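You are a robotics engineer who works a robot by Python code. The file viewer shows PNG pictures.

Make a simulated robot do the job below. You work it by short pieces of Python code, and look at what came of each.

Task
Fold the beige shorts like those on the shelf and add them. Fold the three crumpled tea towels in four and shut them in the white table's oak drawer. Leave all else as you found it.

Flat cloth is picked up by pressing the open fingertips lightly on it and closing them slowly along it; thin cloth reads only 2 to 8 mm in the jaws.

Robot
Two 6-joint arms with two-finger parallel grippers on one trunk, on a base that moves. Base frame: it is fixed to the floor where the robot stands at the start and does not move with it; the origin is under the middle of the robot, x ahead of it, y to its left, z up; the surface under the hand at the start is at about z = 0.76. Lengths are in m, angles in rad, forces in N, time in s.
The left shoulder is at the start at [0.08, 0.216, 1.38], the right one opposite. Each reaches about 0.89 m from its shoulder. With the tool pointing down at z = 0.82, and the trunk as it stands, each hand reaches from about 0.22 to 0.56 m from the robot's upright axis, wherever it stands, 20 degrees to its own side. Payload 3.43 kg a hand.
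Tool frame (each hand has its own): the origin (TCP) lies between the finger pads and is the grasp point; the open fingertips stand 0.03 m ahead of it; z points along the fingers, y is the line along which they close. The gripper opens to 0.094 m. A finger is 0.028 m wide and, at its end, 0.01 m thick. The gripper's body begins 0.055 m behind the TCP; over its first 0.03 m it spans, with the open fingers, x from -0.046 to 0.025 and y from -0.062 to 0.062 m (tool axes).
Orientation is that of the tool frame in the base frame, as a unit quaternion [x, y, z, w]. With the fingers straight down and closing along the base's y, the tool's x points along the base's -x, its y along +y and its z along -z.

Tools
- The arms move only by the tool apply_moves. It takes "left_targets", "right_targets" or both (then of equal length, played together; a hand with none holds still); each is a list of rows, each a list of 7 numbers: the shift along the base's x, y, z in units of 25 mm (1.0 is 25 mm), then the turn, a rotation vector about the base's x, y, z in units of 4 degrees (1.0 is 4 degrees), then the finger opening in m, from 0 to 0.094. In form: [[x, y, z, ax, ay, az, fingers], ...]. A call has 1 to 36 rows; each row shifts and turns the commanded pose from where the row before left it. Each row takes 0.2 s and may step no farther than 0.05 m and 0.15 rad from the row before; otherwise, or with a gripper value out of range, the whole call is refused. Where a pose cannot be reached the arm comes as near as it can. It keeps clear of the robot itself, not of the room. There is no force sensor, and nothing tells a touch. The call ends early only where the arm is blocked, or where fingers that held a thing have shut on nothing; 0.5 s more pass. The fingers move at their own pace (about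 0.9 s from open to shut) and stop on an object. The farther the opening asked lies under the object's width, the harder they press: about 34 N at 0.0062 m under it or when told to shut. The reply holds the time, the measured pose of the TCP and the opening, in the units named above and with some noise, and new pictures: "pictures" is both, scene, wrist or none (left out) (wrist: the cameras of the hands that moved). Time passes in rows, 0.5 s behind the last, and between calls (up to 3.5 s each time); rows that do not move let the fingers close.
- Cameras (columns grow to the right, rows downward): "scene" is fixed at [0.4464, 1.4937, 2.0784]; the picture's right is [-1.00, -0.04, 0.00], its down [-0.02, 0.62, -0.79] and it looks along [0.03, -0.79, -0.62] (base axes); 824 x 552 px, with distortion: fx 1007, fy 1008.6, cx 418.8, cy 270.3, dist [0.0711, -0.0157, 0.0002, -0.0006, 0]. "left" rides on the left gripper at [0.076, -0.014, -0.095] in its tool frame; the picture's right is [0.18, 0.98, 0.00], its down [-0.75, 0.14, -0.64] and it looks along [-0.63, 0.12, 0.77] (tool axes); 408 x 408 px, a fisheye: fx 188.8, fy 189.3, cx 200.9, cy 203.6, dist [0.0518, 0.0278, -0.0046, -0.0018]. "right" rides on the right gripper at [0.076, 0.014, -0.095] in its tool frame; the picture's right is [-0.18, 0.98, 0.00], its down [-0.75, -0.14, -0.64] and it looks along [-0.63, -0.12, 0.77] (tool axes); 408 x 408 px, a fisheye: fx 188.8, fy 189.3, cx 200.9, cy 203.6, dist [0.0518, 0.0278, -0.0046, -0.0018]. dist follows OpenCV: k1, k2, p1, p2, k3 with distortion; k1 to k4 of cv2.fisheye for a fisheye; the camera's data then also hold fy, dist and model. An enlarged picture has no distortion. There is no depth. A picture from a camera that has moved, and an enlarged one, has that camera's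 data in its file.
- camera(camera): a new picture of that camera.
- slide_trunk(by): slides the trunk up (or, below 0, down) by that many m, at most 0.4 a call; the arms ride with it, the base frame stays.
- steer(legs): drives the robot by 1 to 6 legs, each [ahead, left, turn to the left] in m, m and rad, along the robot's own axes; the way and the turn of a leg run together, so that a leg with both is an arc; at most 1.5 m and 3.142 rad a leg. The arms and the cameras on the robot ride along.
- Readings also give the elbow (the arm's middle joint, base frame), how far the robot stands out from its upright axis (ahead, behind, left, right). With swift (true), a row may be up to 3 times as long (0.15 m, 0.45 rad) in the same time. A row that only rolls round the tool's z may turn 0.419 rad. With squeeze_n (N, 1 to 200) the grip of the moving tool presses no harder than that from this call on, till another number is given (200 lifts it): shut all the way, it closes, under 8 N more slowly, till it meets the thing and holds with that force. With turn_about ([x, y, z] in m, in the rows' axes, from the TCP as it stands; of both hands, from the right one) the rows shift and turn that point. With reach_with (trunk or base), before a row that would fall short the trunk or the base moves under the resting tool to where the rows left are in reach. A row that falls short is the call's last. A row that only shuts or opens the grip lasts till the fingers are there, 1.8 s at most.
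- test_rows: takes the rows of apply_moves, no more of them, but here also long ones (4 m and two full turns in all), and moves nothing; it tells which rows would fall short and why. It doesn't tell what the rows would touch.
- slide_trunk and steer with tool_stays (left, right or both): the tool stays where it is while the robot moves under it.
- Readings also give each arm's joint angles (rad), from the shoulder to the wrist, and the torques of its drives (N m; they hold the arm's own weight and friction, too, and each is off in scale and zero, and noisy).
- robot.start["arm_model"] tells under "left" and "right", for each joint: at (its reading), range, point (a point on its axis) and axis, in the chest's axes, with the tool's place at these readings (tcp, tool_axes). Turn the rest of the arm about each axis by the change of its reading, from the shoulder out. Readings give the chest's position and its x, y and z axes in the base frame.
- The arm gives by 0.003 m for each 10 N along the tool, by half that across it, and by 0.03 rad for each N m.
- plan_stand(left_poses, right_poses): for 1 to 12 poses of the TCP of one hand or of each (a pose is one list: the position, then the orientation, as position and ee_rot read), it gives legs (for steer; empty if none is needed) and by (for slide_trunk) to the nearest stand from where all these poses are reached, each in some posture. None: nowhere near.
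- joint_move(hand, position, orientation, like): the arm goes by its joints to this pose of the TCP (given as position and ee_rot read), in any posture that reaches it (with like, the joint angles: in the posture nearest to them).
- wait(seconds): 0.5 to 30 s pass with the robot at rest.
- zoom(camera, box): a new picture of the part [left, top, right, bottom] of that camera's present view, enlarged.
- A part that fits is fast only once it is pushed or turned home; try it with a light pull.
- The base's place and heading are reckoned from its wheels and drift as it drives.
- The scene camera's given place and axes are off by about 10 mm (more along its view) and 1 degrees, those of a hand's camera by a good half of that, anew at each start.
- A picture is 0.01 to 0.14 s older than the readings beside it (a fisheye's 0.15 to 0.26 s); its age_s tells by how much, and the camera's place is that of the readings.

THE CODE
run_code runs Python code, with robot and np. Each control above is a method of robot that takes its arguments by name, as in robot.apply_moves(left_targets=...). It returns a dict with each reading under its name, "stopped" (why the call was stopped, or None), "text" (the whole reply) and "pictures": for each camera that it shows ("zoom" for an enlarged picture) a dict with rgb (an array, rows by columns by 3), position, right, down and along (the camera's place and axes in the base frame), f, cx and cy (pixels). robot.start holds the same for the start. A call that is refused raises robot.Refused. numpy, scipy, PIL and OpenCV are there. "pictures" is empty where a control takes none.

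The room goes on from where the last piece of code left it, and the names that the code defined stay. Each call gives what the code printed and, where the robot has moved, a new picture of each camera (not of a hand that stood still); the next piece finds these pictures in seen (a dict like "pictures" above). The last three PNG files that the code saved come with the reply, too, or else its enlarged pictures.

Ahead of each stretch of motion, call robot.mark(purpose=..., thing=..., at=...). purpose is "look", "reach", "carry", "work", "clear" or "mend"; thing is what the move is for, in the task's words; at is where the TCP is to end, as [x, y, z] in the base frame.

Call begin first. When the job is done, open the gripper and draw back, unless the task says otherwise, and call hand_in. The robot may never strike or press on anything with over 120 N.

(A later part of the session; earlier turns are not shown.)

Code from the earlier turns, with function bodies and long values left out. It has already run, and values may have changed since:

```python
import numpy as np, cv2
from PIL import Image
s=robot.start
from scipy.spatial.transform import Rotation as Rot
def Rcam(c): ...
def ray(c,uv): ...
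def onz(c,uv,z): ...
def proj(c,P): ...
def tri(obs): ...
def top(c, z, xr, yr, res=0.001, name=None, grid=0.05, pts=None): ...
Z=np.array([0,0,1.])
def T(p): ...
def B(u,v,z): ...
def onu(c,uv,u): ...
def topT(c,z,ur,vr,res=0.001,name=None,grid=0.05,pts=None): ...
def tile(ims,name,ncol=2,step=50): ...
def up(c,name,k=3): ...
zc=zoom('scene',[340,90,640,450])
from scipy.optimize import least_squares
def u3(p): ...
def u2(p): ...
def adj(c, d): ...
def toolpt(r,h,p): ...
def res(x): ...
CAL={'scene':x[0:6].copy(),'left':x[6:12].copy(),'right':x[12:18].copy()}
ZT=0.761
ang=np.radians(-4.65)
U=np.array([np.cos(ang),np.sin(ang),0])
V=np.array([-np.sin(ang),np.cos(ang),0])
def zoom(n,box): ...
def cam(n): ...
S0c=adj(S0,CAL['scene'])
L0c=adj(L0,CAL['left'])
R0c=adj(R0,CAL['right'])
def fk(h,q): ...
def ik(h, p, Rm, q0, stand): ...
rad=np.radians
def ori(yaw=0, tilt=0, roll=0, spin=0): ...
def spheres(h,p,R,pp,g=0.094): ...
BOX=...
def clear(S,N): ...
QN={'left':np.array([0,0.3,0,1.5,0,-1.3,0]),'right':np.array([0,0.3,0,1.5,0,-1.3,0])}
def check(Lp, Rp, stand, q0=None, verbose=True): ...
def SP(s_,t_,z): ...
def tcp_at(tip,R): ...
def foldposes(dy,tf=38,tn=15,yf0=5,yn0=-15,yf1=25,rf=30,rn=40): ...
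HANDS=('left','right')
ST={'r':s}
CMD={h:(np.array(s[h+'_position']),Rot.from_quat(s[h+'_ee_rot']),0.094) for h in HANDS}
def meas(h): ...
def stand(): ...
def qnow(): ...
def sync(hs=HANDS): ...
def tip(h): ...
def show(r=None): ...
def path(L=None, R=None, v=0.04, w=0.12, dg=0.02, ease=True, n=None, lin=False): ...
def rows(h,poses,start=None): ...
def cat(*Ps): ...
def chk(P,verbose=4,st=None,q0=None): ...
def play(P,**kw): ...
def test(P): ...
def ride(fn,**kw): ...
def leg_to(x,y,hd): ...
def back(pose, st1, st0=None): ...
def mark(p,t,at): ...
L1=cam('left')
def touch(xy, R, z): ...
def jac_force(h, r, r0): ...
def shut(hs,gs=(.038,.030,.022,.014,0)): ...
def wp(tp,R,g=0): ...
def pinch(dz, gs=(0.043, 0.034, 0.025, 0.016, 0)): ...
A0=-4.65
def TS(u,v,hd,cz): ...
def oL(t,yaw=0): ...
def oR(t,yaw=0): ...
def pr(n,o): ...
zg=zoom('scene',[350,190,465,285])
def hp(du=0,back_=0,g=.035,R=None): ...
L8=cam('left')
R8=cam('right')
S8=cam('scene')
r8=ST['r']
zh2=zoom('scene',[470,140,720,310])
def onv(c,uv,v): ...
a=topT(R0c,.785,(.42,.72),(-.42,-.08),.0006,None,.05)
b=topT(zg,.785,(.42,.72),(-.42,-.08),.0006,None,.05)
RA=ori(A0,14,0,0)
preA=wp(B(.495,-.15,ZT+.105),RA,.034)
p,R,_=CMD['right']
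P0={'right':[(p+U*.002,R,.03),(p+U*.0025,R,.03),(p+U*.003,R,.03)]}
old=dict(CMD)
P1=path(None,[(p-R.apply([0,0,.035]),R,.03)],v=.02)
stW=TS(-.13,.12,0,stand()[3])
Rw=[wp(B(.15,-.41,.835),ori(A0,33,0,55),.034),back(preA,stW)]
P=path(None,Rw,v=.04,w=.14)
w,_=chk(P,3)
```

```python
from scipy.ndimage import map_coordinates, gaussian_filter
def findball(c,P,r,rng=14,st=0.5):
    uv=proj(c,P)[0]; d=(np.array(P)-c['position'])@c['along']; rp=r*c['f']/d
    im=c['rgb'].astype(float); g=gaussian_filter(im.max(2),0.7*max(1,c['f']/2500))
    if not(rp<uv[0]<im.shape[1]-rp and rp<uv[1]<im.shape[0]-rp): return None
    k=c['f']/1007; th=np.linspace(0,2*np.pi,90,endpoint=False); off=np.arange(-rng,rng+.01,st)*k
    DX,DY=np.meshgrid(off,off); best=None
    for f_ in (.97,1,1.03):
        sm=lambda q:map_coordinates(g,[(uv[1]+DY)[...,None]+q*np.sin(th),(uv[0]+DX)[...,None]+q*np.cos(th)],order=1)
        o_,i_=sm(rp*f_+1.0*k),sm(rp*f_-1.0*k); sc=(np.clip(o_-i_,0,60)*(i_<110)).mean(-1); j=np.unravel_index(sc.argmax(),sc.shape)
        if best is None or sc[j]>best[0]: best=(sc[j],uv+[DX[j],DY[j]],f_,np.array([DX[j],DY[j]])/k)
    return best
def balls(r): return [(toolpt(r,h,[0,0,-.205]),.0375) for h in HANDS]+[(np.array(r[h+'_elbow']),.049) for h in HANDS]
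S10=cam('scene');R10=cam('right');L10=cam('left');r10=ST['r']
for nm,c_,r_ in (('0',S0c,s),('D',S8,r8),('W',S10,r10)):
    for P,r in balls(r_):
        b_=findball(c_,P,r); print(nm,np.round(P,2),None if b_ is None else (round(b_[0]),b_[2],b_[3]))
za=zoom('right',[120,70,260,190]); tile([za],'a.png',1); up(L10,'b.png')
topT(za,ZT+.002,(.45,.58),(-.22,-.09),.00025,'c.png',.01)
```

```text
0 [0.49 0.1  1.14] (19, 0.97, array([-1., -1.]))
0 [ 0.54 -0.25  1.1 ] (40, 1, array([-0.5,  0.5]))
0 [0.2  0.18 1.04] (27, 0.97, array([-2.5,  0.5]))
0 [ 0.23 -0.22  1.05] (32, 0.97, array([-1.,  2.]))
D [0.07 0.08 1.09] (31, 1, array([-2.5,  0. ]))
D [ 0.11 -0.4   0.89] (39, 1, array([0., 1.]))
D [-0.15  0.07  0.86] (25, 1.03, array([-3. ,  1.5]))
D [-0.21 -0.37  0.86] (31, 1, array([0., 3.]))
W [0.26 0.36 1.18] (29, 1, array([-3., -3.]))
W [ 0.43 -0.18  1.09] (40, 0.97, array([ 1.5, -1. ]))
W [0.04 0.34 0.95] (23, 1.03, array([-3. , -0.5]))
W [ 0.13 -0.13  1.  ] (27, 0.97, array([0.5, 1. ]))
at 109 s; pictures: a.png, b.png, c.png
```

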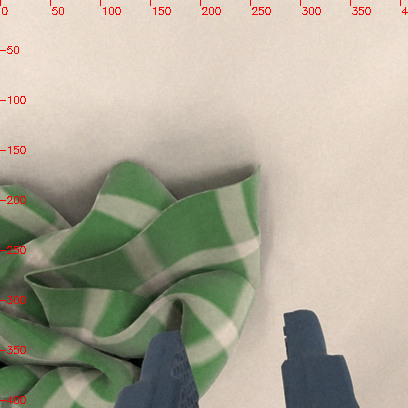

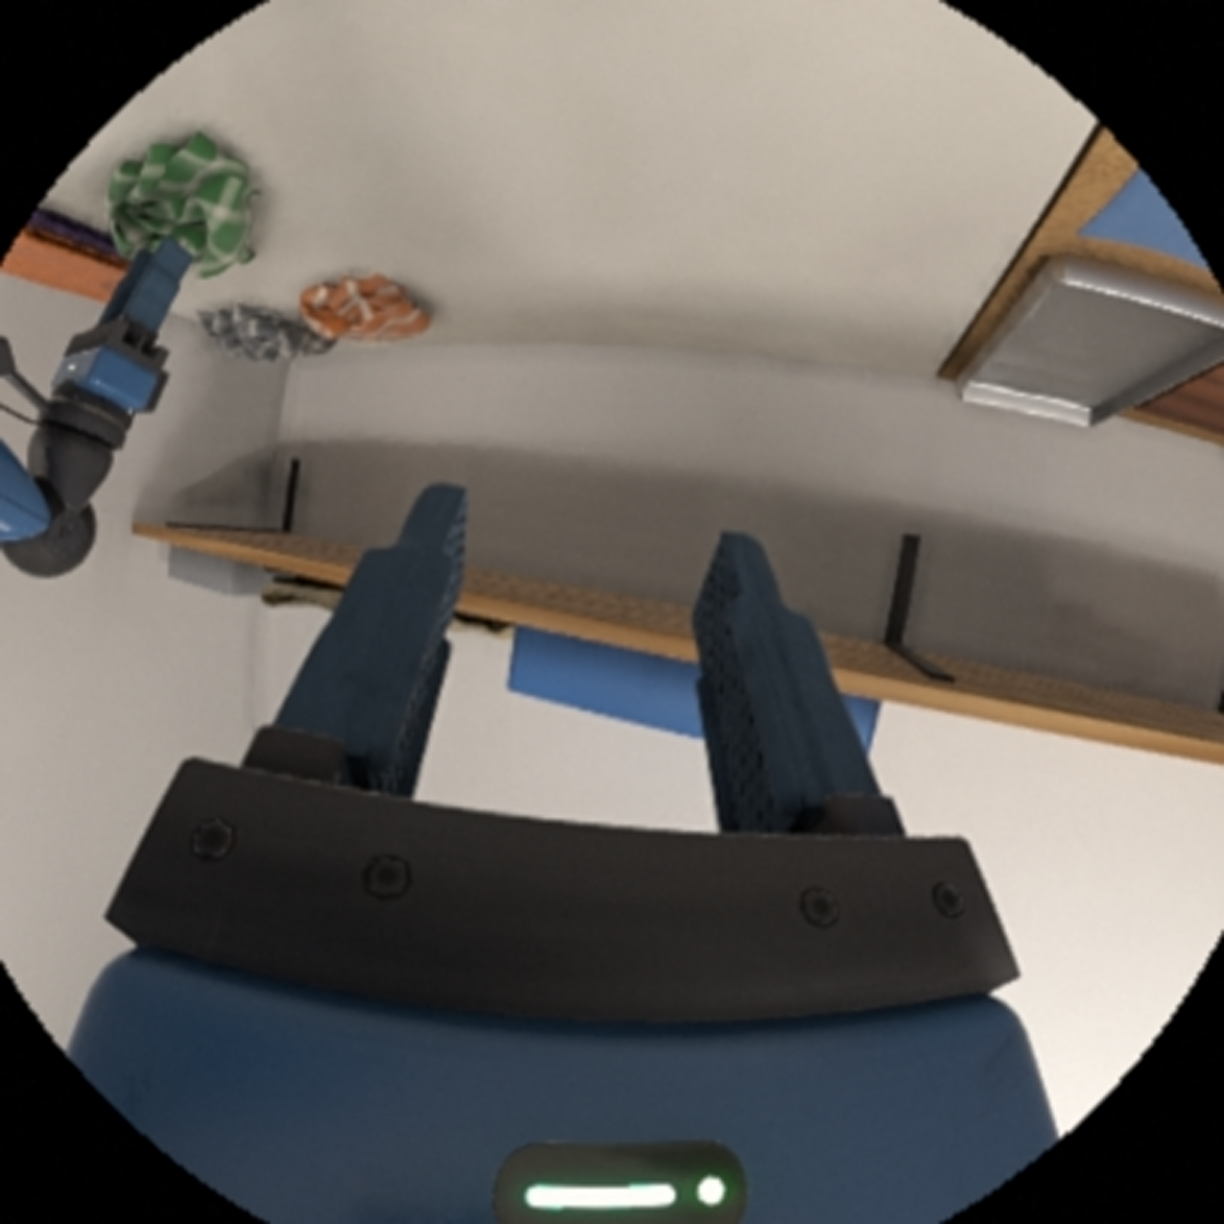

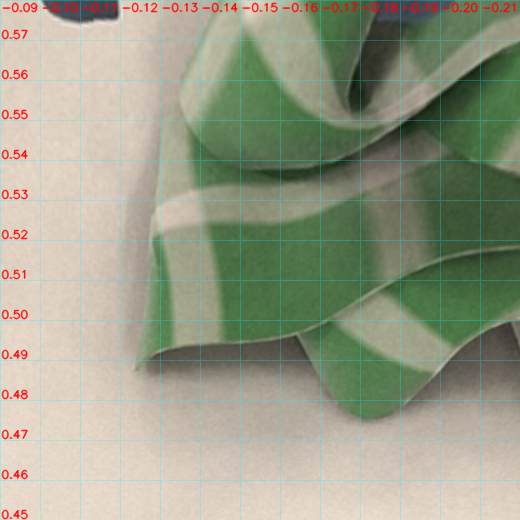

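```python
def mv(P,o,c0):
    # odometry -> world by a shift and a turn about c0
    P=np.array(P,float); return Rot.from_euler('z',o[2]).apply(P-c0)+c0+[o[0],o[1],0]
def mvc(c,o,c0):
    c2=dict(c); Rz=Rot.from_euler('z',o[2]); c2['position']=mv(c['position'],o,c0)
    for k in ('right','down','along'): c2[k]=Rz.apply(c[k])
    return c2
C0={'0':np.zeros(3),'1':np.array([.18,-.08,0]),'D':np.array([-.31,-.14,0]),'W':np.array([-.12,.127,0]),'S':np.array([.15,-.156,0])}
OB=[]
for nm,c_,r_ in (('0',S0c,s),('D',S8,r8),('W',S10,r10)):
    for i,(P,r) in enumerate(balls(r_)): OB.append((c_,'S',nm,findball(c_,P,r)[1],P,0.7 if i<2 else 1.5))
zcc=adj(zc,CAL['scene'])
OB+=[(zcc,'S','0',u2((611,734)),toolpt(s,'left',[0,0.057,0.03]),2)]
g=r8['right_grip_width']/2+.005
OB+=[(zh2,'S','D',(174,273),toolpt(r8,'right',[0,-g,.03]),3),(zh2,'S','D',(215,312),toolpt(r8,'right',[0,g,.03]),3),
     (L8,'L','D',u3((207,193)),toolpt(r8,'right',[0,-g,.03]),1.2),(L8,'L','D',u3((186,134)),toolpt(r8,'right',[0,g,.03]),1.2),
     (L10,'L','W',u3((47,533)),toolpt(r10,'right',[0,0,-.205]),1.2)]
LM={'wr':[(L0c,'L','0',u3((172,300))),(R0c,'R','0',u3((922,205))),(zcc,'S','0',u2((660,625)))],
 'wl':[(L0c,'L','0',u3((986,393))),(zcc,'S','0',u2((681,1071)))],
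 'sj':[(L0c,'L','0',u3((574,437))),(R0c,'R','0',u3((1217,320))),(zcc,'S','0',u2((574,832))),(L1,'L','1',u3((973,477)))],
 'cr':[(L0c,'L','0',u3((543,738))),(R0c,'R','0',u3((1121,637))),(zcc,'S','0',u2((202,833)))],
 'tc':[(L0c,'L','0',u3((1173,445))),(S0c,'S','0',(453,521))],
 'A':[(zg,'S','0',(585,505)),(R0c,'R','0',u3((752,212))),(L1,'L','1',u3((293,214))),(za,'R','W',(260,165)),(L10,'L','W',u3((200,133)))],
 'C1':[(zg,'S','0',(197,84)),(R0c,'R','0',u3((317,624)))],
 'h1':[(R8,'R','D',u3((550,243))),(L8,'L','D',u3((210,172))),(zh2,'S','0',(125,278))],
 'h2':[(R8,'R','D',u3((619,572))),(L8,'L','D',u3((303,131))),(zh2,'S','0',(116,385))],
 'tr':[(L8,'L','D',u3((120,298))),(zh2,'S','0',(109,44))]}
ZP={'wr':(.765,.004),'wl':(.765,.004),'sj':(.764,.0015),'cr':(.763,.002),'tc':(.7605,.001),'tr':(.7605,.001)}
ED=[(L0c,'L','0',u3(p)) for p in [(150,92),(400,104),(650,163),(900,260),(1100,385)]]+[(R0c,'R','0',u3(p)) for p in [(150,92),(300,32)]]+[(zcc,'S','0',u2(p)) for p in [(851,245),(813,540),(745,1095)]]+[(L8,'L','D',u3(p)) for p in [(750,180),(1150,238)]]+[(R8,'R','D',u3(p)) for p in [(210,50),(300,330)]]+[(R10,'R','W',p) for p in [(10,92),(140,29),(300,9)]]
def nomcam(h):
    c=dict(s['pictures'][h]); p=np.array(s[h+'_position']); R=Rot.from_quat(s[h+'_ee_rot']).inv(); c['position']=R.apply(c['position']-p)
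    for k in ('right','down','along'): c[k]=R.apply(c[k])
    return adj(c,CAL[h])
NC={'L':nomcam('left'),'R':nomcam('right')}
FT=[('L',.094,[(392,480),(395,568),(787,545),(753,625)]),('L',.0588,[(466,490),(463,580),(723,535),(693,610)]),('R',.094,[(430,527),(453,598),(774,468),(776,555)]),('R',.054,[(492,513),(517,592),(699,478),(706,565)]),('R',.0349,[(526,508),(547,578),(664,484),(663,565)])]
ln=list(LM); sn=['1','D','W']
def res2(x):
    D={'S':x[0:6],'L':x[6:12],'R':x[12:18]}; O={'0':np.zeros(3)}; O.update({n:x[18+3*i:21+3*i] for i,n in enumerate(sn)}); xw,dy_,zt_,a,u0=x[27:32]; r=[]
    r+=list((x[0:3]+CAL['scene'][:3])/[.01,.01,.02])+list((x[3:6]+CAL['scene'][3:])/.015)
    for k,h in (('L','left'),('R','right')): r+=list((D[k][:3]+CAL[h][:3])/[.005,.005,.01])+list((D[k][3:]+CAL[h][3:])/.01)
    for n in sn: r+=list(O[n]/[.008,.008,.012])
    r+=[(xw-.013)/.001,dy_/.001,(zt_-.029)/.001]
    W=lambda c,k,n:adj(c,D[k]) if k=='S' else mvc(adj(c,D[k]),O[n],C0[n])
    sg=lambda c,k:(0.6*max(1,c['f']/1007) if k=='S' else 0.7*max(1,c['f']/189*.7))
    for c,k,n,uv,P,sd in OB: r+=list((proj(W(c,k,n),mv(P,O[n],C0[n]))[0]-uv)/sd)
    for i,n in enumerate(ln):
        P=x[32+3*i:35+3*i]
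        for c,k,m,uv in LM[n]: r+=list((proj(W(c,k,m),P)[0]-uv)/sg(c,k))
        if n in ZP: r.append((P[2]-ZP[n][0])/ZP[n][1])
    for c,k,m,uv in ED:
        p=onz(W(c,k,m),uv,.7605)[0]; r.append((p[0]*np.cos(a)+p[1]*np.sin(a)-u0)/.003)
    for k,g,uvs in FT:
        for (sx,sy),uv in zip([(1,-1),(-1,-1),(1,1),(-1,1)],uvs): r+=list((proj(adj(NC[k],D[k]),[sx*xw,sy*(g/2+dy_),zt_])[0]-u3(uv))/1.3)
    return np.array(r)
x0=np.r_[np.zeros(27),.013,0,.029,ang,.386,np.concatenate([tri([(c,uv) for c,k,m,uv in LM[n]])[0] for n in ln])]
o2=least_squares(res2,x0,loss='soft_l1'); x2=o2.x
print(o2.cost,len(o2.fun),np.abs(o2.fun).max()); print(x2[:18].reshape(3,6)); print(x2[18:27].reshape(3,3)); print(x2[27:30],np.degrees(x2[30]),x2[31]); print({n:np.round(T(x2[32+3*i:35+3*i]),4) for i,n in enumerate(ln)}); print(np.round(o2.fun,1))
```

```text
30.731644533075738 187 3.048477850746871
[[-0.0026  0.0125  0.0019  0.0071  0.003  -0.0046]
 [ 0.0011  0.0049 -0.0032  0.024  -0.0077 -0.007 ]
 [ 0.0034  0.0035 -0.0052  0.0088 -0.0167 -0.0135]]
[[-0.0039  0.0004  0.0012]
 [-0.0001 -0.     -0.0076]
 [-0.0013 -0.0004 -0.0157]]
[0.013  0.0013 0.0279] -4.901230834682321 0.3798789311359757
{'wr': array([ 0.4742, -0.0682,  0.7732]), 'wl': array([0.4173, 0.3212, 0.7666]), 'sj': array([0.506 , 0.1324, 0.7645]), 'cr': array([0.733 , 0.1652, 0.7631]), 'tc': array([0.3833, 0.4839, 0.7604]), 'A': array([ 0.4795, -0.1351,  0.7649]), 'C1': array([ 0.6668, -0.3912,  0.7587]), 'h1': array([ 0.351 , -0.4654,  0.6787]), 'h2': array([ 0.3489, -0.331 ,  0.681 ]), 'tr': array([ 0.3807, -0.6621,  0.7604])}
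[-0.2 -0.1  0.   0.2  0.1 -1.4  0.5 -0.7  0.5  2.   0.7 -0.3  0.1  1.  -1.3  1.5 -0.1 -0.4 -0.5  0.1  0.1 -0.  -0.  -0.6 -0.2 -0.  -1.3 -0.   1.3
 -1.1 -0.1  1.  -0.6  0.4  0.8 -0.  -0.1 -0.3  0.1 -0.  -0.9  0.9  0.2  0.1 -0.6 -0.1  0.  -0.9  1.1 -0.6 -0.1 -0.1  0.5 -0.4 -0.5  0.7 -0.9 -0.4
 -0.7 -0.2 -0.8  0.5 -1.2  1.7  1.3 -1.4  0.5 -0.1 -0.2  0.6  0.9 -0.3  2.  -0.1  0.1  0.1  0.1  0.4 -0.4 -1.3  0.5  0.5 -0.6  0.5 -0.  -0.1  0.3
 -0.1  0.9 -0.3 -0.3  0.2  0.2  0.   0.4 -0.4 -0.4 -0.1 -0.1  0.5  0.   0.8  1.   0.  -0.  -0.4 -0.1 -0.4 -0.1 -0.2 -0.4  0.2 -0.4 -0.1  0.  -0.3
 -0.1 -0.1  0.2 -0.2 -0.   0.2 -0.5  0.1 -0.2  0.6  0.1  0.3 -0.2 -0.1  0.6  0.2  0.5 -0.3  0.  -0.2  0.5  1.3  0.8 -0.5 -0.5 -0.4 -2.1 -1.1 -0.4
  0.4  0.3  0.5  0.   0.2  0.5  0.1  0.2 -0.1 -0.2  0.3  0.  -0.3 -0.1 -0.2 -0.5 -0.2  1.2 -0.9 -0.3  0.8 -0.2 -0.1  0.2 -0.3 -1.3  0.2  0.   0.3
 -1.1  0.2  0.3  0.4 -1.4  0.1 -0.2  0.5  1.3 -0.   0.1  3.  -0.2]
at 109 s; pictures: none, as the robot has not moved
```

```python
def comp(d1,d2):
    R1=Rot.from_rotvec(d1[3:]); return np.r_[d1[:3]+R1.apply(d2[:3]),(R1*Rot.from_rotvec(d2[3:])).as_rotvec()]
CAL0={k:v.copy() for k,v in CAL.items()}
for i,k in enumerate(('scene','left','right')): CAL[k]=comp(CAL0[k],x2[6*i:6*i+6])
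ZT=0.7605; AW=-4.85; U0=np.array([np.cos(rad(AW)),np.sin(rad(AW)),0]); V0=np.array([-U0[1],U0[0],0])
def setodo(th,t):
    # world = Rz(th) p + t
    global OT,Ot,U,V,A0
    OT=th; Ot=np.array([t[0],t[1],0.]); Ri=Rot.from_euler('z',-th); U=Ri.apply(U0); V=Ri.apply(V0); A0=AW-np.degrees(th)
o_=x2[24:27]; setodo(o_[2],mv(np.zeros(3),o_,C0['W']))
def T(p): p=np.array(p,float); return np.stack([p@U+Ot@U0,p@V+Ot@V0,p[...,2]],-1)
def B(u,v,z): return (u-Ot@U0)*U+(v-Ot@V0)*V+z*Z
def Tv(p): return np.array([p@U,p@V,p[2]])
def w2o(c):
    Ri=Rot.from_euler('z',-OT); c2=dict(c); c2['position']=Ri.apply(c['position']-Ot)
    for k in ('right','down','along'): c2[k]=Ri.apply(c[k])
    return c2
def fixc(c,n): c=adj(c,CAL[n]); return w2o(c) if n=='scene' else c
def zoom(n,box): return fixc(robot.zoom(camera=n,box=[int(round(b)) for b in box])['pictures']['zoom'],n)
def cam(n): return fixc(robot.camera(camera=n)['pictures'][n],n)
def topT(c,z,ur,vr,res=0.001,name=None,grid=0.05,pts=None):
    c2=dict(c); c2['position']=T(c['position'])
    for k in ('right','down','along'): c2[k]=Tv(c[k])
    return top(c2,z,ur,vr,res,name,grid,pts)
def onu(c,uv,u):
    d=ray(c,uv); t=(u-T(c['position'])[0])/(d@U); return c['position']+d*t[:,None]
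def onv(c,uv,v):
    d=ray(c,uv); t=(v-T(c['position'])[1])/(d@V); return c['position']+d*t[:,None]
def localize(verbose=True):
    c=cam('scene'); r=ST['r']; c0=np.array([*stand()[:2],0]); ob=[]
    for i,(P,rr) in enumerate(balls(r)):
        b=findball(c,P,rr,rng=10)
        if b is not None and b[0]>15: ob.append((P,b[1],(0.6 if i<2 else 1.2)*max(1,28/b[0])))
    f=lambda o:np.r_[o/[.005,.005,.008],np.concatenate([(proj(c,mv(P,o,c0))[0]-uv)/sd for P,uv,sd in ob]) if ob else []]
    o=least_squares(f,np.zeros(3),loss='soft_l1',x_scale=.005)
    t=Rot.from_euler('z',OT).apply(mv(np.zeros(3),o.x,c0))+Ot; setodo(OT+o.x[2],t)
    if verbose: print('localize',len(ob),o.x,np.round(o.fun[3:],1),'total',np.degrees(OT).round(2))
localize()
BOX['table']=((0.381,-0.66,0.6),(1.06,1.6,ZT)); BOX['shelf']=((0.745,-0.66,1.11),(1.06,1.6,1.147)); BOX['side']=((-1,-1.5,0),(1.5,-0.66,3)); BOX['drawer']=((0.035,-0.6,0.62),(1.0,-0.19,0.732))
za=zoom('right',[120,70,260,190]); zg2=zoom('scene',[350,190,465,285])
pr('A',[(za,(260,165)),(zg2,(585,505))])
topT(za,ZT+.003,(.45,.58),(-.22,-.09),.00025,'c.png',.01); print(T(tip('right')))
```

```text
localize 4 [0.0005 0.0007 0.0018] [ 0.   0.2 -0.1 -0.1 -0.3 -0.   0.5 -0.6] total -0.8
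A [ 0.4803 -0.1314  0.7665] [0.0001 0.0001]
[ 0.4965 -0.1488  0.8662]
at 109 s; pictures: c.png
```

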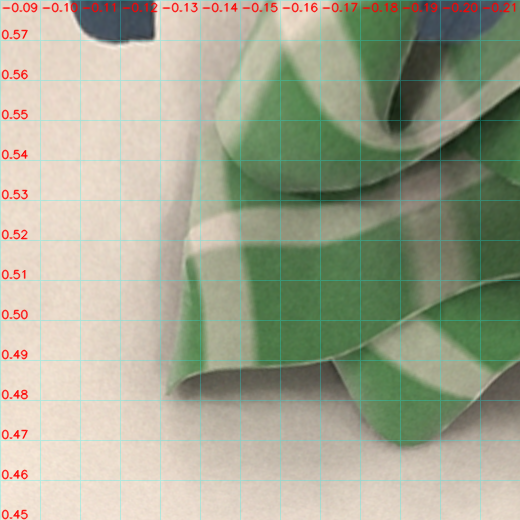

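```python
sync(); RA=ori(A0,3,0,0)
g0=B(.499,-.152,0); gp=touch(g0[:2],RA,ZT-.0005)
P=path(None,[(gp+Z*.03,RA,.03),(gp+Z*.008,RA,.03),(gp,RA,.03)],v=[.035,.015,.006]); w,_=chk(P,4)
mark('reach','green tea towel',gp); play(P); show()
a=zoom('right',[130,110,270,230]); b=zoom('scene',[390,220,470,290]); tile([a,b],'a.png',2,0)
```

```text
0 l e0.000 q[ 0.13  0.07  2.43  0.48 -1.57 -0.34] dq0.01 m0.14 (0.302, 'table', 'cam') | r e0.000 q[ 0.11  0.45  1.48  0.03 -1.73 -0.11] dq0.08 m0.28 (0.136, 'drawer', 'finger') | arms 0.330 upper/upper
 4 l e0.000 q[ 0.13  0.07  2.43  0.48 -1.57 -0.34] dq0.00 m0.14 (0.302, 'table', 'cam') | r e0.000 q[ 0.1   0.55  1.08  0.01 -1.57 -0.1 ] dq0.03 m0.43 (0.054, 'table', 'finger') | arms 0.331 upper/upper
 6 l e0.000 q[ 0.13  0.07  2.43  0.48 -1.57 -0.34] dq0.00 m0.14 (0.302, 'table', 'cam') | r e0.000 q[ 0.1   0.55  1.05  0.01 -1.55 -0.1 ] dq0.00 m0.45 (0.048, 'table', 'finger') | arms 0.331 upper/upper
rows 7 worst 0.021
t 110.6 stopped None stand [-0.1196  0.1267 -0.066   1.3098]
left p [0.4074 0.27   1.075 ] T [0.3848 0.2966 1.075 ] err [-1.4 -1.   0.7] rot [ 0.1 -0.   0.1] g 0.0588 q [ 0.13  0.07  2.44  0.47 -1.57 -0.33] tq [0.72 6.45 6.97 0.16 1.12 0.08]
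right p [ 0.4892 -0.1868  0.7941] T [ 0.4987 -0.1533  0.7941] err [-0.4 -1.3  3.5] rot [-0.2  0.   0.1] g 0.0296 q [ 0.11  0.55  1.07  0.   -1.57 -0.11] tq [ 0.   14.9   5.11  0.12  0.35 -0.04]
at 111 s; pictures: scene, right, a.png
```

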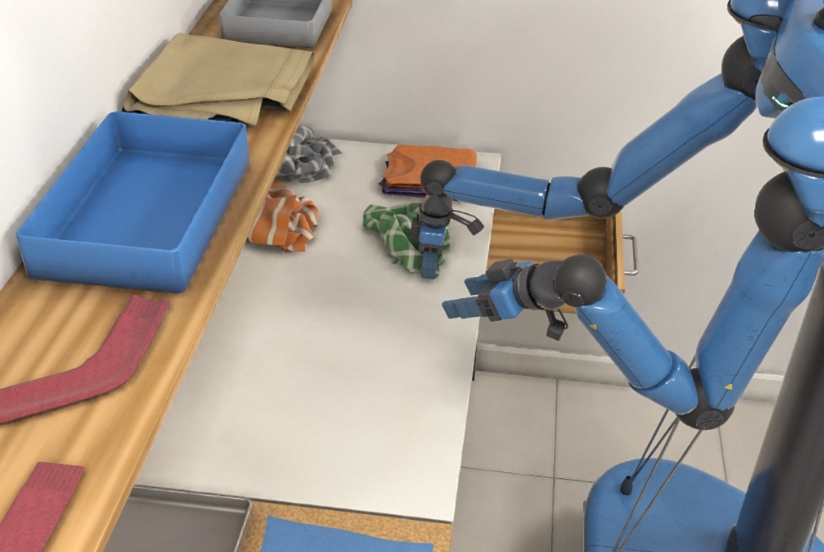

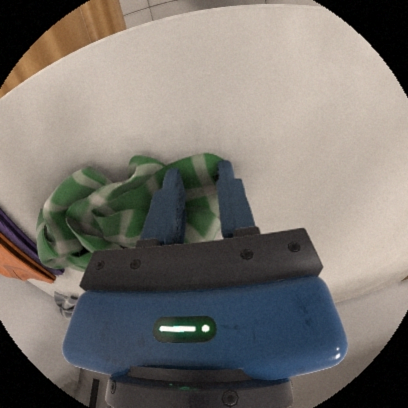

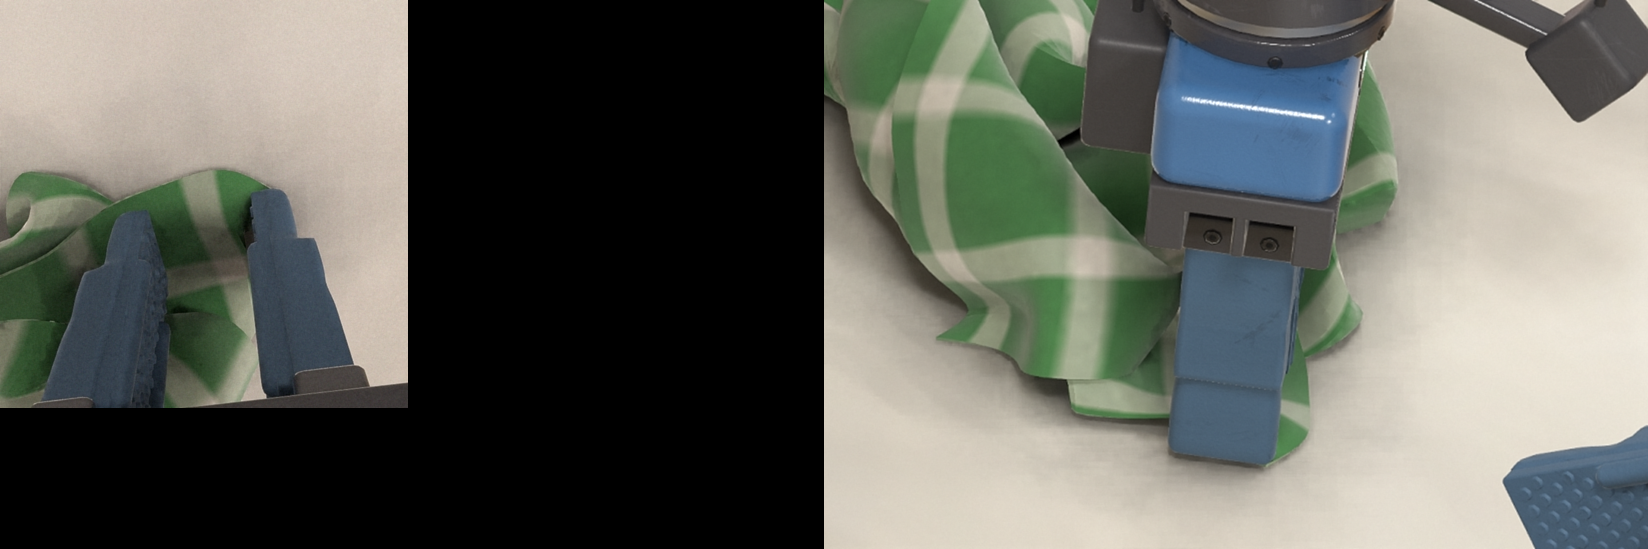

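```python
mark('work','green tea towel',gp+Z*.1)
play(pinch({'right':0},gs=(.022,.014,0))); show()
P=path(None,[wp(B(.50,-.14,ZT+.11),ori(A0,14),0)],v=.03); play(P); show()
a=zoom('right',[130,110,270,230]); b=zoom('scene',[350,190,480,300]); tile([a,b],'a.png',2,0)
```

```text
t 113.2 stopped None stand [-0.1196  0.1267 -0.066   1.3098]
left p [0.4074 0.27   1.0751] T [0.3848 0.2966 1.0751] err [-1.4 -1.   0.8] rot [ 0.1 -0.   0.1] g 0.0588 q [ 0.13  0.07  2.44  0.47 -1.57 -0.33] tq [0.76 6.55 6.93 0.17 1.11 0.09]
right p [ 0.4895 -0.1867  0.7939] T [ 0.499  -0.1532  0.7939] err [-0.1 -1.2  3.6] rot [-0.3 -0.4  0. ] g 0.0023 q [ 0.11  0.55  1.07  0.   -1.56 -0.1 ] tq [ 0.07 14.35  5.26  0.12 -0.05 -0.09]
t 114.9 stopped None stand [-0.1196  0.1267 -0.066   1.3097]
left p [0.4083 0.2695 1.0748] T [0.3857 0.2962 1.0748] err [-0.5 -1.5  0.5] rot [ 0.1 -0.   0.1] g 0.0588 q [ 0.13  0.07  2.44  0.47 -1.57 -0.33] tq [0.64 6.33 6.94 0.16 1.12 0.09]
right p [ 0.4832 -0.174   0.8996] T [ 0.4918 -0.1409  0.8996] err [-1.  -0.9 -0. ] rot [ 0.3 -0.1 -0.3] g 0.0023 q [ 0.09  0.44  1.56  0.03 -1.76 -0.08] tq [ 0.56 16.43  7.1   0.17  0.31 -0.14]
at 115 s; pictures: scene, right, a.png
```

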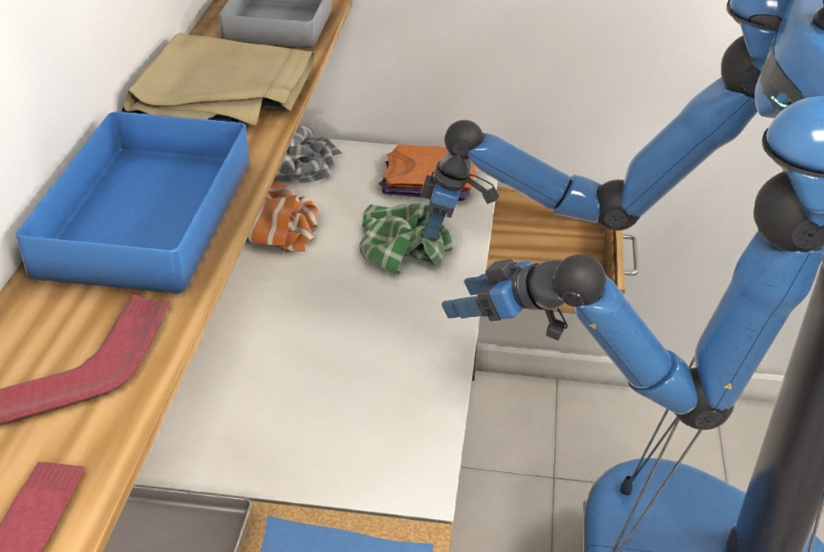

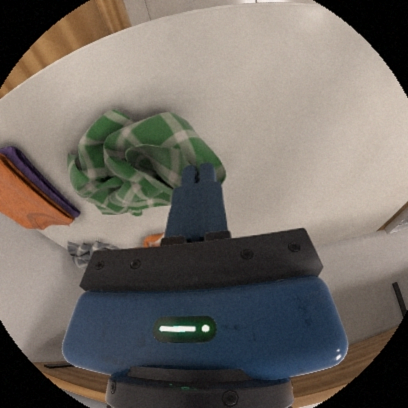

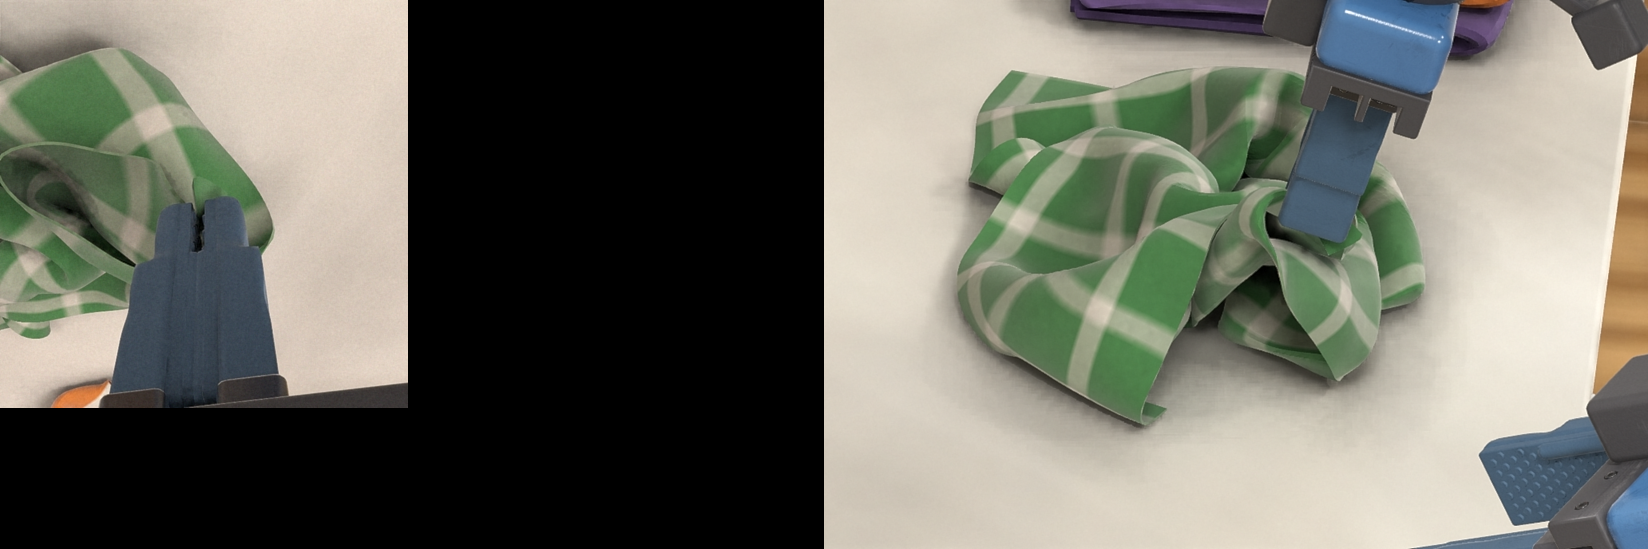

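```python
Rw=[wp(B(.51,-.08,1.08),ori(A0+5,36),0),wp(B(.52,.05,1.32),ori(A0+14,62),0)]
Lw=[wp(B(.385,.27,1.03),ori(A0-35,58),.06),wp(B(.36,.25,.97),ori(A0-48,60),.06)]
P=path(Lw,Rw,v=.042); w,_=chk(P,4)
if w>0.005:
    mark('work','green tea towel',Rw[-1][0]+Z*.19); play(P); show()
    b=zoom('scene',[300,0,560,400]); tile([b],'a.png',1)
```

```text
0 l e0.000 q[ 0.14  0.07  2.43  0.49 -1.57 -0.35] dq0.02 m0.14 (0.301, 'table', 'cam') | r e0.000 q[ 0.08  0.45  1.6   0.02 -1.78 -0.08] dq0.04 m0.23 (0.174, 'table', 'finger') | arms 0.329 upper/upper
 4 l e0.000 q[ 0.17  0.01  2.41  0.62 -1.56 -0.48] dq0.04 m0.16 (0.286, 'table', 'cam') | r e0.000 q[ 0.01  0.52  1.97  0.05 -1.93 -0.05] dq0.07 m0.08 (0.24, 'drawer', 'upper') | arms 0.303 finger/body
 8 l e0.000 q[ 0.21 -0.06  2.34  0.77 -1.53 -0.66] dq0.05 m0.22 (0.258, 'table', 'cam') | r e0.000 q[-0.11  0.72  2.13  0.05 -2.   -0.01] dq0.06 m0.01 (0.249, 'shelf', 'finger') | arms 0.275 finger/upper
12 l e0.000 q[ 0.24 -0.11  2.25  0.87 -1.5  -0.84] dq0.02 m0.31 (0.226, 'table', 'cam') | r e0.000 q[-0.26  0.92  2.12 -0.02 -1.95  0.  ] dq0.02 m0.06 (0.292, 'bluebin', 'finger') | arms 0.237 finger/upper
rows 13 worst 0.001
at 115 s; pictures: none, as the robot has not moved
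```

```python
Rw=[wp(B(.51,-.08,1.08),ori(A0+5,42),0),wp(B(.52,.05,1.32),ori(A0+14,68),0)]
P=path(Lw,Rw,v=.042); w,_=chk(P,4)
if w>0.005:
    mark('work','green tea towel',Rw[-1][0]+Z*.19); play(P); show()
    b=zoom('scene',[300,0,560,400]); tile([b],'a.png',1)
```

```text
0 l e0.000 q[ 0.14  0.07  2.43  0.49 -1.57 -0.35] dq0.02 m0.14 (0.301, 'table', 'cam') | r e0.000 q[ 0.08  0.44  1.61  0.03 -1.77 -0.08] dq0.05 m0.24 (0.173, 'table', 'finger') | arms 0.329 upper/upper
 4 l e0.000 q[ 0.17  0.01  2.41  0.62 -1.56 -0.48] dq0.04 m0.16 (0.286, 'table', 'cam') | r e0.000 q[ 0.02  0.46  2.03  0.05 -1.84 -0.05] dq0.08 m0.17 (0.229, 'drawer', 'upper') | arms 0.300 finger/body
 8 l e0.000 q[ 0.21 -0.06  2.34  0.77 -1.53 -0.66] dq0.05 m0.22 (0.258, 'table', 'cam') | r e0.000 q[-0.11  0.65  2.19  0.05 -1.89 -0.01] dq0.06 m0.12 (0.251, 'shelf', 'finger') | arms 0.282 finger/upper
12 l e0.000 q[ 0.24 -0.11  2.25  0.87 -1.5  -0.84] dq0.02 m0.31 (0.226, 'table', 'cam') | r e0.000 q[-0.26  0.85  2.17 -0.02 -1.83  0.  ] dq0.02 m0.17 (0.292, 'bluebin', 'finger') | arms 0.235 finger/upper
rows 13 worst 0.018
t 118.3 stopped None stand [-0.1196  0.1267 -0.068   1.3097]
left p [0.3633 0.2439 0.9855] T [0.3427 0.2674 0.9855] err [-0.1 -1.9  0.5] rot [0.3 0.1 0.3] g 0.0588 q [ 0.23 -0.11  2.26  0.86 -1.5  -0.83] tq [0.59 5.19 8.68 0.43 0.71 0.13]
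right p [0.4965 0.0086 1.3321] T [0.4922 0.0421 1.3321] err [-0.9 -1.1  0.9] rot [-0.1  0.1  0.1] g 0.0023 q [-0.25  0.85  2.18 -0.01 -1.84  0.  ] tq [ 0.35 17.35  3.45  0.19  1.34 -0.06]
at 119 s; pictures: scene, right, left, a.png
```

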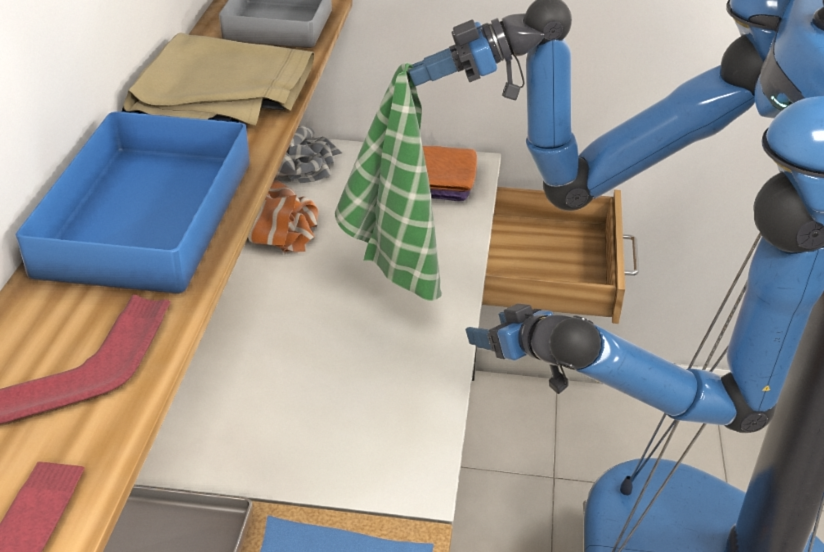

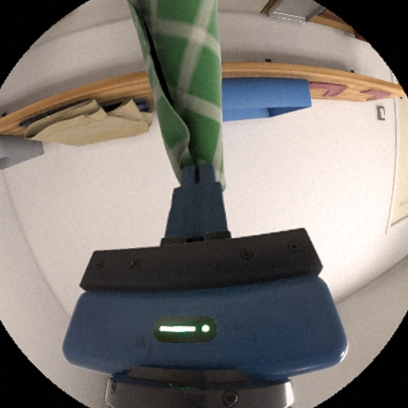

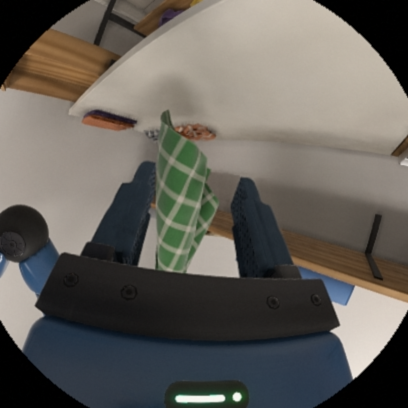

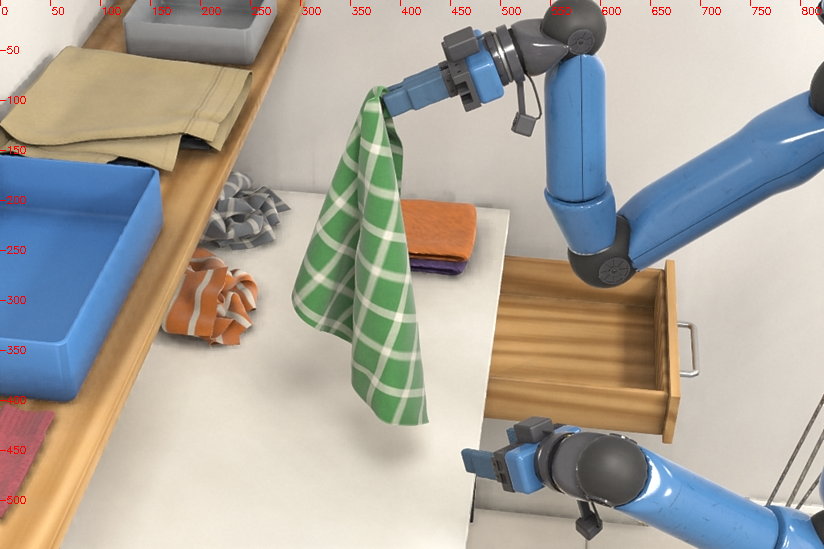

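```python
sync()
h1=zoom('scene',[310,150,470,310]); h1b=zoom('scene',[340,50,460,190]); l1=zoom('left',[120,90,270,280]); r1z=zoom('right',[100,0,280,190])
tile([h1,h1b],'a.png',2); Image.fromarray(cv2.resize(l1['rgb'],None,fx=2,fy=2,interpolation=cv2.INTER_CUBIC)).save('b.png'); tile([r1z],'c.png',1)
```

```text
at 123 s; pictures: a.png, b.png, c.png
```

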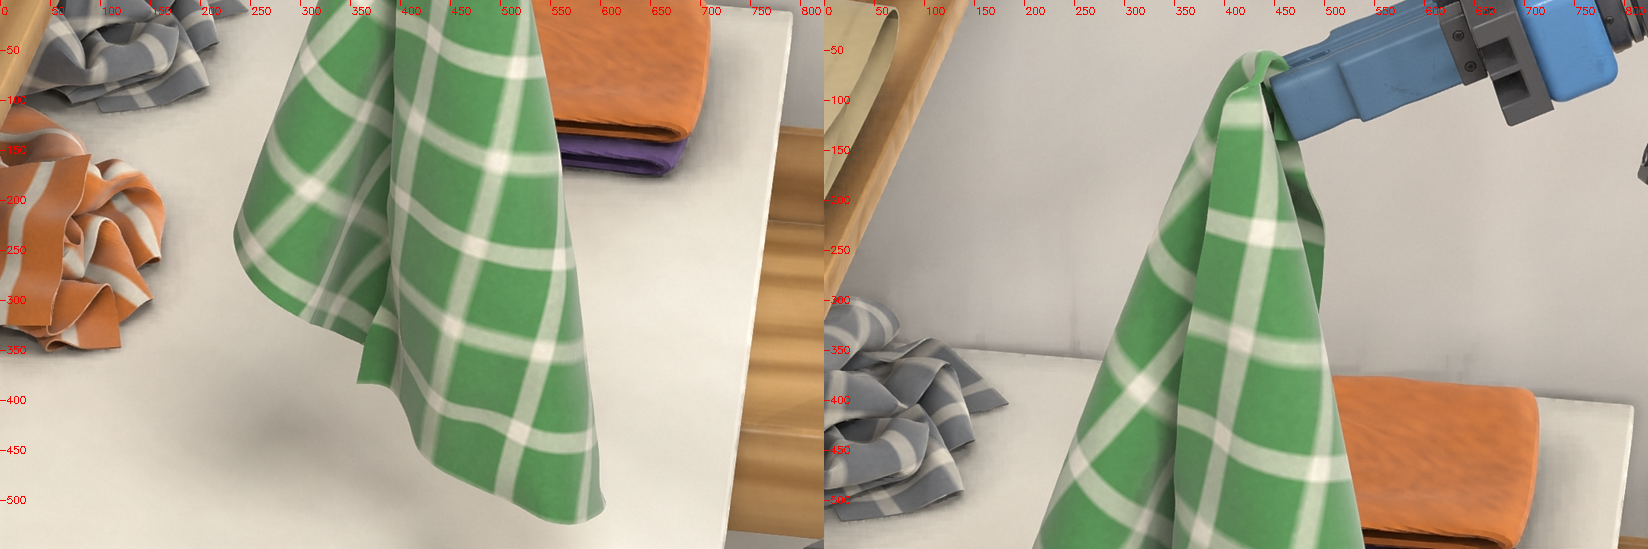

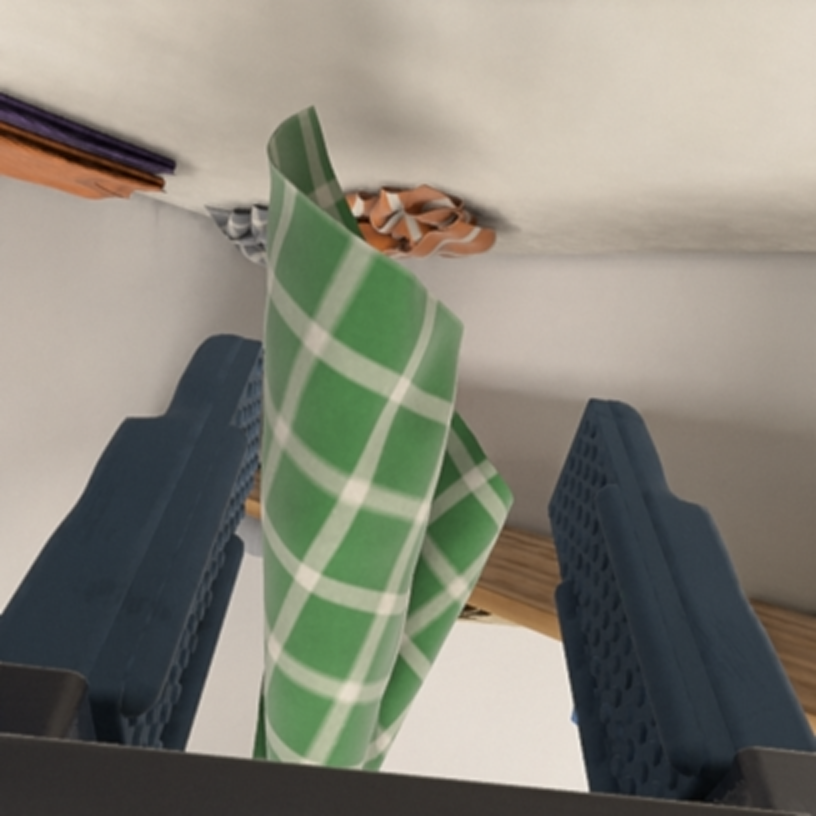

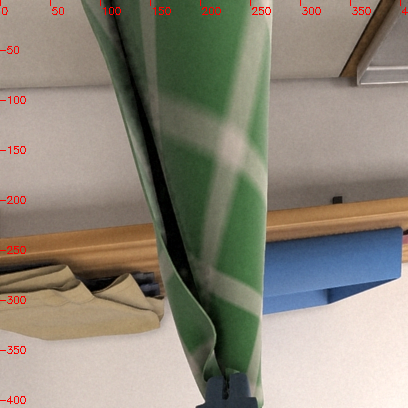

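```python
Sx={'s2a':(437,412),'s3a':(520,432),'s4a':(588,440),'s2b':(453,328),'s3b':(543,350),'s2c':(473,250),'s3c':(560,260),'s2e':(428,455),'s3e':(503,497),'s4e':(583,520),'s2d':(497,160),'s1b':(400,300),'s1c':(402,195)}
Lx={'A':(402,388),'B':(315,340),'C':(355,492),'D':(278,435),'E':(310,578),'F':(400,603),'G':(350,692),'H':(430,298),'I':(362,245),'J':(288,188),'K':(447,410),'M':(420,515)}
for a,ua in Sx.items():
    o=[]
    for b_,ub in Lx.items():
        p,e=tri([(h1,ua),(l1,u2(ub))])
        if e[0]<.003: o.append((b_,np.round(T(p),3).tolist(),round(e[0],4)))
    print(a,o)
print(T(tip('right')))
for v in (.1,.07,.04,.01): q=onv(h1,(357,382),v)[0]; print(T(q),np.linalg.norm(q-tip('right')),proj(l1,q)*2)
```

```text
s2a [('I', [0.546, 0.005, 0.883], 0.0006), ('K', [0.528, 0.111, 0.968], 0.002)]
s3a [('A', [0.485, 0.117, 0.963], 0.0004), ('J', [0.5, -0.009, 0.863], 0.0)]
s4a [('B', [0.45, 0.098, 0.948], 0.0011), ('M', [0.445, 0.176, 1.008], 0.0011)]
s2b [('M', [0.521, 0.111, 1.023], 0.0013)]
s3b [('C', [0.475, 0.109, 1.012], 0.0004), ('F', [0.468, 0.155, 1.049], 0.0022)]
s2c [('F', [0.513, 0.11, 1.07], 0.0017)]
s3c [('E', [0.469, 0.093, 1.058], 0.0001), ('G', [0.463, 0.14, 1.093], 0.0022)]
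s2e [('H', [0.538, 0.077, 0.912], 0.0018)]
s3e [('H', [0.493, 0.12, 0.921], 0.0005)]
s4e [('I', [0.45, 0.119, 0.91], 0.0002), ('K', [0.443, 0.185, 0.967], 0.002)]
s2d [('E', [0.511, 0.04, 1.078], 0.0023), ('G', [0.502, 0.099, 1.119], 0.0004)]
s1b []
s1c [('C', [0.564, 0.011, 1.032], 0.0004), ('F', [0.551, 0.08, 1.082], 0.0022)]
[0.5191 0.0489 1.3208]
[0.5737 0.1    0.9725] 0.3562020121815138 [[486.4499 420.4472]]
[0.5791 0.07   0.9493] 0.376946292736999 [[459.0356 374.7996]]
[0.5844 0.04   0.926 ] 0.4002985911707416 [[434.1445 333.3532]]
[0.5898 0.01   0.9027] 0.4258300564045469 [[411.4434 295.5534]]
at 123 s; pictures: none, as the robot has not moved
```

```python
pr('2nd pleat tip',[(h1,(237,240)),(l1,u2((513,500)))])
pr('2nd pleat hem',[(h1,(305,317)),(l1,u2((465,425)))])
pr('2nd crossing',[(h1,(312,190)),(l1,u2((460,585)))])
for z in (.80,.82,.84): q=onz(l1,u2((313,107)),z)[0]; print('lowest',T(q),np.linalg.norm(q-tip('right')),proj(h1,q))
st=stand(); stH=(st[0],st[1],st[2],1.505)
for u,z,t in ((.56,1.30,10),(.56,1.30,20),(.58,1.30,10),(.56,1.28,0),(.54,1.3,25)):
    print(u,z,t); check(None,[wp(B(u,.05,z),ori(A0+10,t,0,130))],stH,{'left':QN['left'],'right':np.array([-.2,1,0,1,0,-1.9,-2.])})
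```

```text
2nd pleat tip [0.6461 0.0705 1.0279] [0.0072 0.0072]
2nd pleat hem [0.6095 0.0554 0.9784] [0. 0.]
2nd crossing [0.6    0.08   1.0772] [0.0008 0.0008]
lowest [ 0.5366 -0.048   0.8   ] 0.5300189570299195 [[464.4636 470.0486]]
lowest [ 0.5028 -0.0004  0.82  ] 0.5034873028765864 [[511.3614 500.0463]]
lowest [0.4689 0.0472 0.84  ] 0.4834227282385333 [[560.8191 531.6815]]
0.56 1.3 10
 0 r e0.047 q[-0.24  1.02  1.29 -0.01 -2.01 -2.21] dq0.29 m0.00 (0.232, 'bluebin', 'finger') | 
0.56 1.3 20
 0 r e0.019 q[-0.25  0.9   1.5  -0.03 -2.01 -2.21] dq0.50 m0.00 (0.236, 'bluebin', 'finger') | 
0.58 1.3 10
 0 r e0.022 q[-0.23  1.07  1.17 -0.01 -2.01 -2.21] dq0.21 m0.00 (0.214, 'bluebin', 'finger') | 
0.56 1.28 0
 0 r e0.048 q[-0.24  1.11  1.03  0.   -2.01 -2.2 ] dq0.20 m0.00 (0.219, 'bluebin', 'finger') | 
0.54 1.3 25
 0 r e0.018 q[-0.26  0.81  1.68 -0.04 -2.01 -2.21] dq0.68 m0.00 (0.257, 'bluebin', 'finger') |
at 123 s; pictures: none, as the robot has not moved
```

```python
Rw=[wp(B(.52,.05,1.32),ori(A0-38,66),0)]
Lw=[wp(B(.42,.245,1.035),ori(A0-68,66),.05)]
P=path(Lw,Rw,v=.03,w=.085); w,_=chk(P,4)
if w>0.005:
    mark('reach','green tea towel',Lw[-1][0]); play(P); show()
```

```text
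0 l e0.000 q[ 0.24 -0.1   2.25  0.87 -1.51 -0.83] dq0.02 m0.31 (0.227, 'table', 'cam') | r e0.000 q[-0.27  0.85  2.17 -0.06 -1.84  0.01] dq0.05 m0.17 (0.293, 'bluebin', 'finger') | arms 0.230 finger/upper
 4 l e0.000 q[ 0.26  0.03  2.16  0.98 -1.61 -0.87] dq0.03 m0.40 (0.225, 'table', 'cam') | r e0.000 q[-0.44  0.87  2.09 -0.5  -1.81  0.09] dq0.11 m0.19 (0.291, 'bluebin', 'finger') | arms 0.201 finger/upper
 8 l e0.000 q[ 0.27  0.16  2.05  1.09 -1.68 -0.9 ] dq0.03 m0.32 (0.229, 'table', 'cam') | r e0.000 q[-0.55  0.92  1.92 -0.88 -1.8   0.25] dq0.09 m0.21 (0.287, 'bluebin', 'finger') | arms 0.191 finger/upper
12 l e0.000 q[ 0.28  0.26  1.95  1.17 -1.74 -0.94] dq0.01 m0.27 (0.236, 'table', 'cam') | r e0.000 q[-0.61  0.99  1.72 -1.13 -1.83  0.43] dq0.03 m0.18 (0.285, 'bluebin', 'finger') | arms 0.192 finger/upper
rows 13 worst 0.025
t 126.3 stopped None stand [-0.1196  0.1267 -0.066   1.3097]
left p [0.43   0.242  1.0477] T [0.4093 0.2703 1.0477] err [-0.4 -0.1  0.5] rot [-0.1  0.  -0.3] g 0.0519 q [ 0.27  0.26  1.96  1.17 -1.74 -0.94] tq [0.47 9.4  7.87 0.54 0.84 0.13]
right p [0.5048 0.0331 1.3313] T [0.4987 0.0672 1.3313] err [ 0.3  0.3 -0.9] rot [ 0.  -0.3 -0.1] g 0.0023 q [-0.61  0.98  1.73 -1.13 -1.83  0.42] tq [ 0.17 19.56  4.98 -0.29  1.17 -0.14]
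at 127 s; pictures: scene, right, left
```

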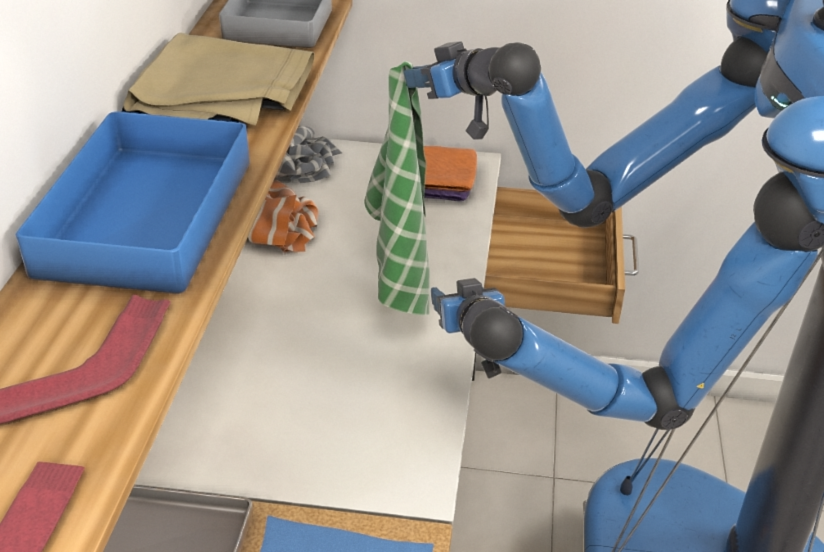

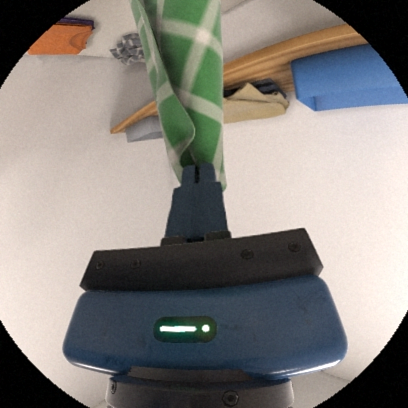

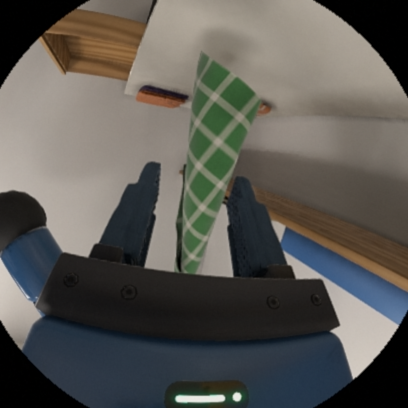

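```python
def big(c,name,k=2,step=50):
    im=cv2.resize(np.ascontiguousarray(c['rgb']),None,fx=k,fy=k,interpolation=cv2.INTER_CUBIC); tile([im],name,1,step)
h1=zoom('scene',[320,130,490,310]); l1=zoom('left',[110,60,290,280]); r1z=zoom('right',[100,0,280,190])
tile([h1],'a.png',1); big(l1,'b.png'); tile([r1z],'c.png',1)
```

```text
at 128 s; pictures: a.png, b.png, c.png
```

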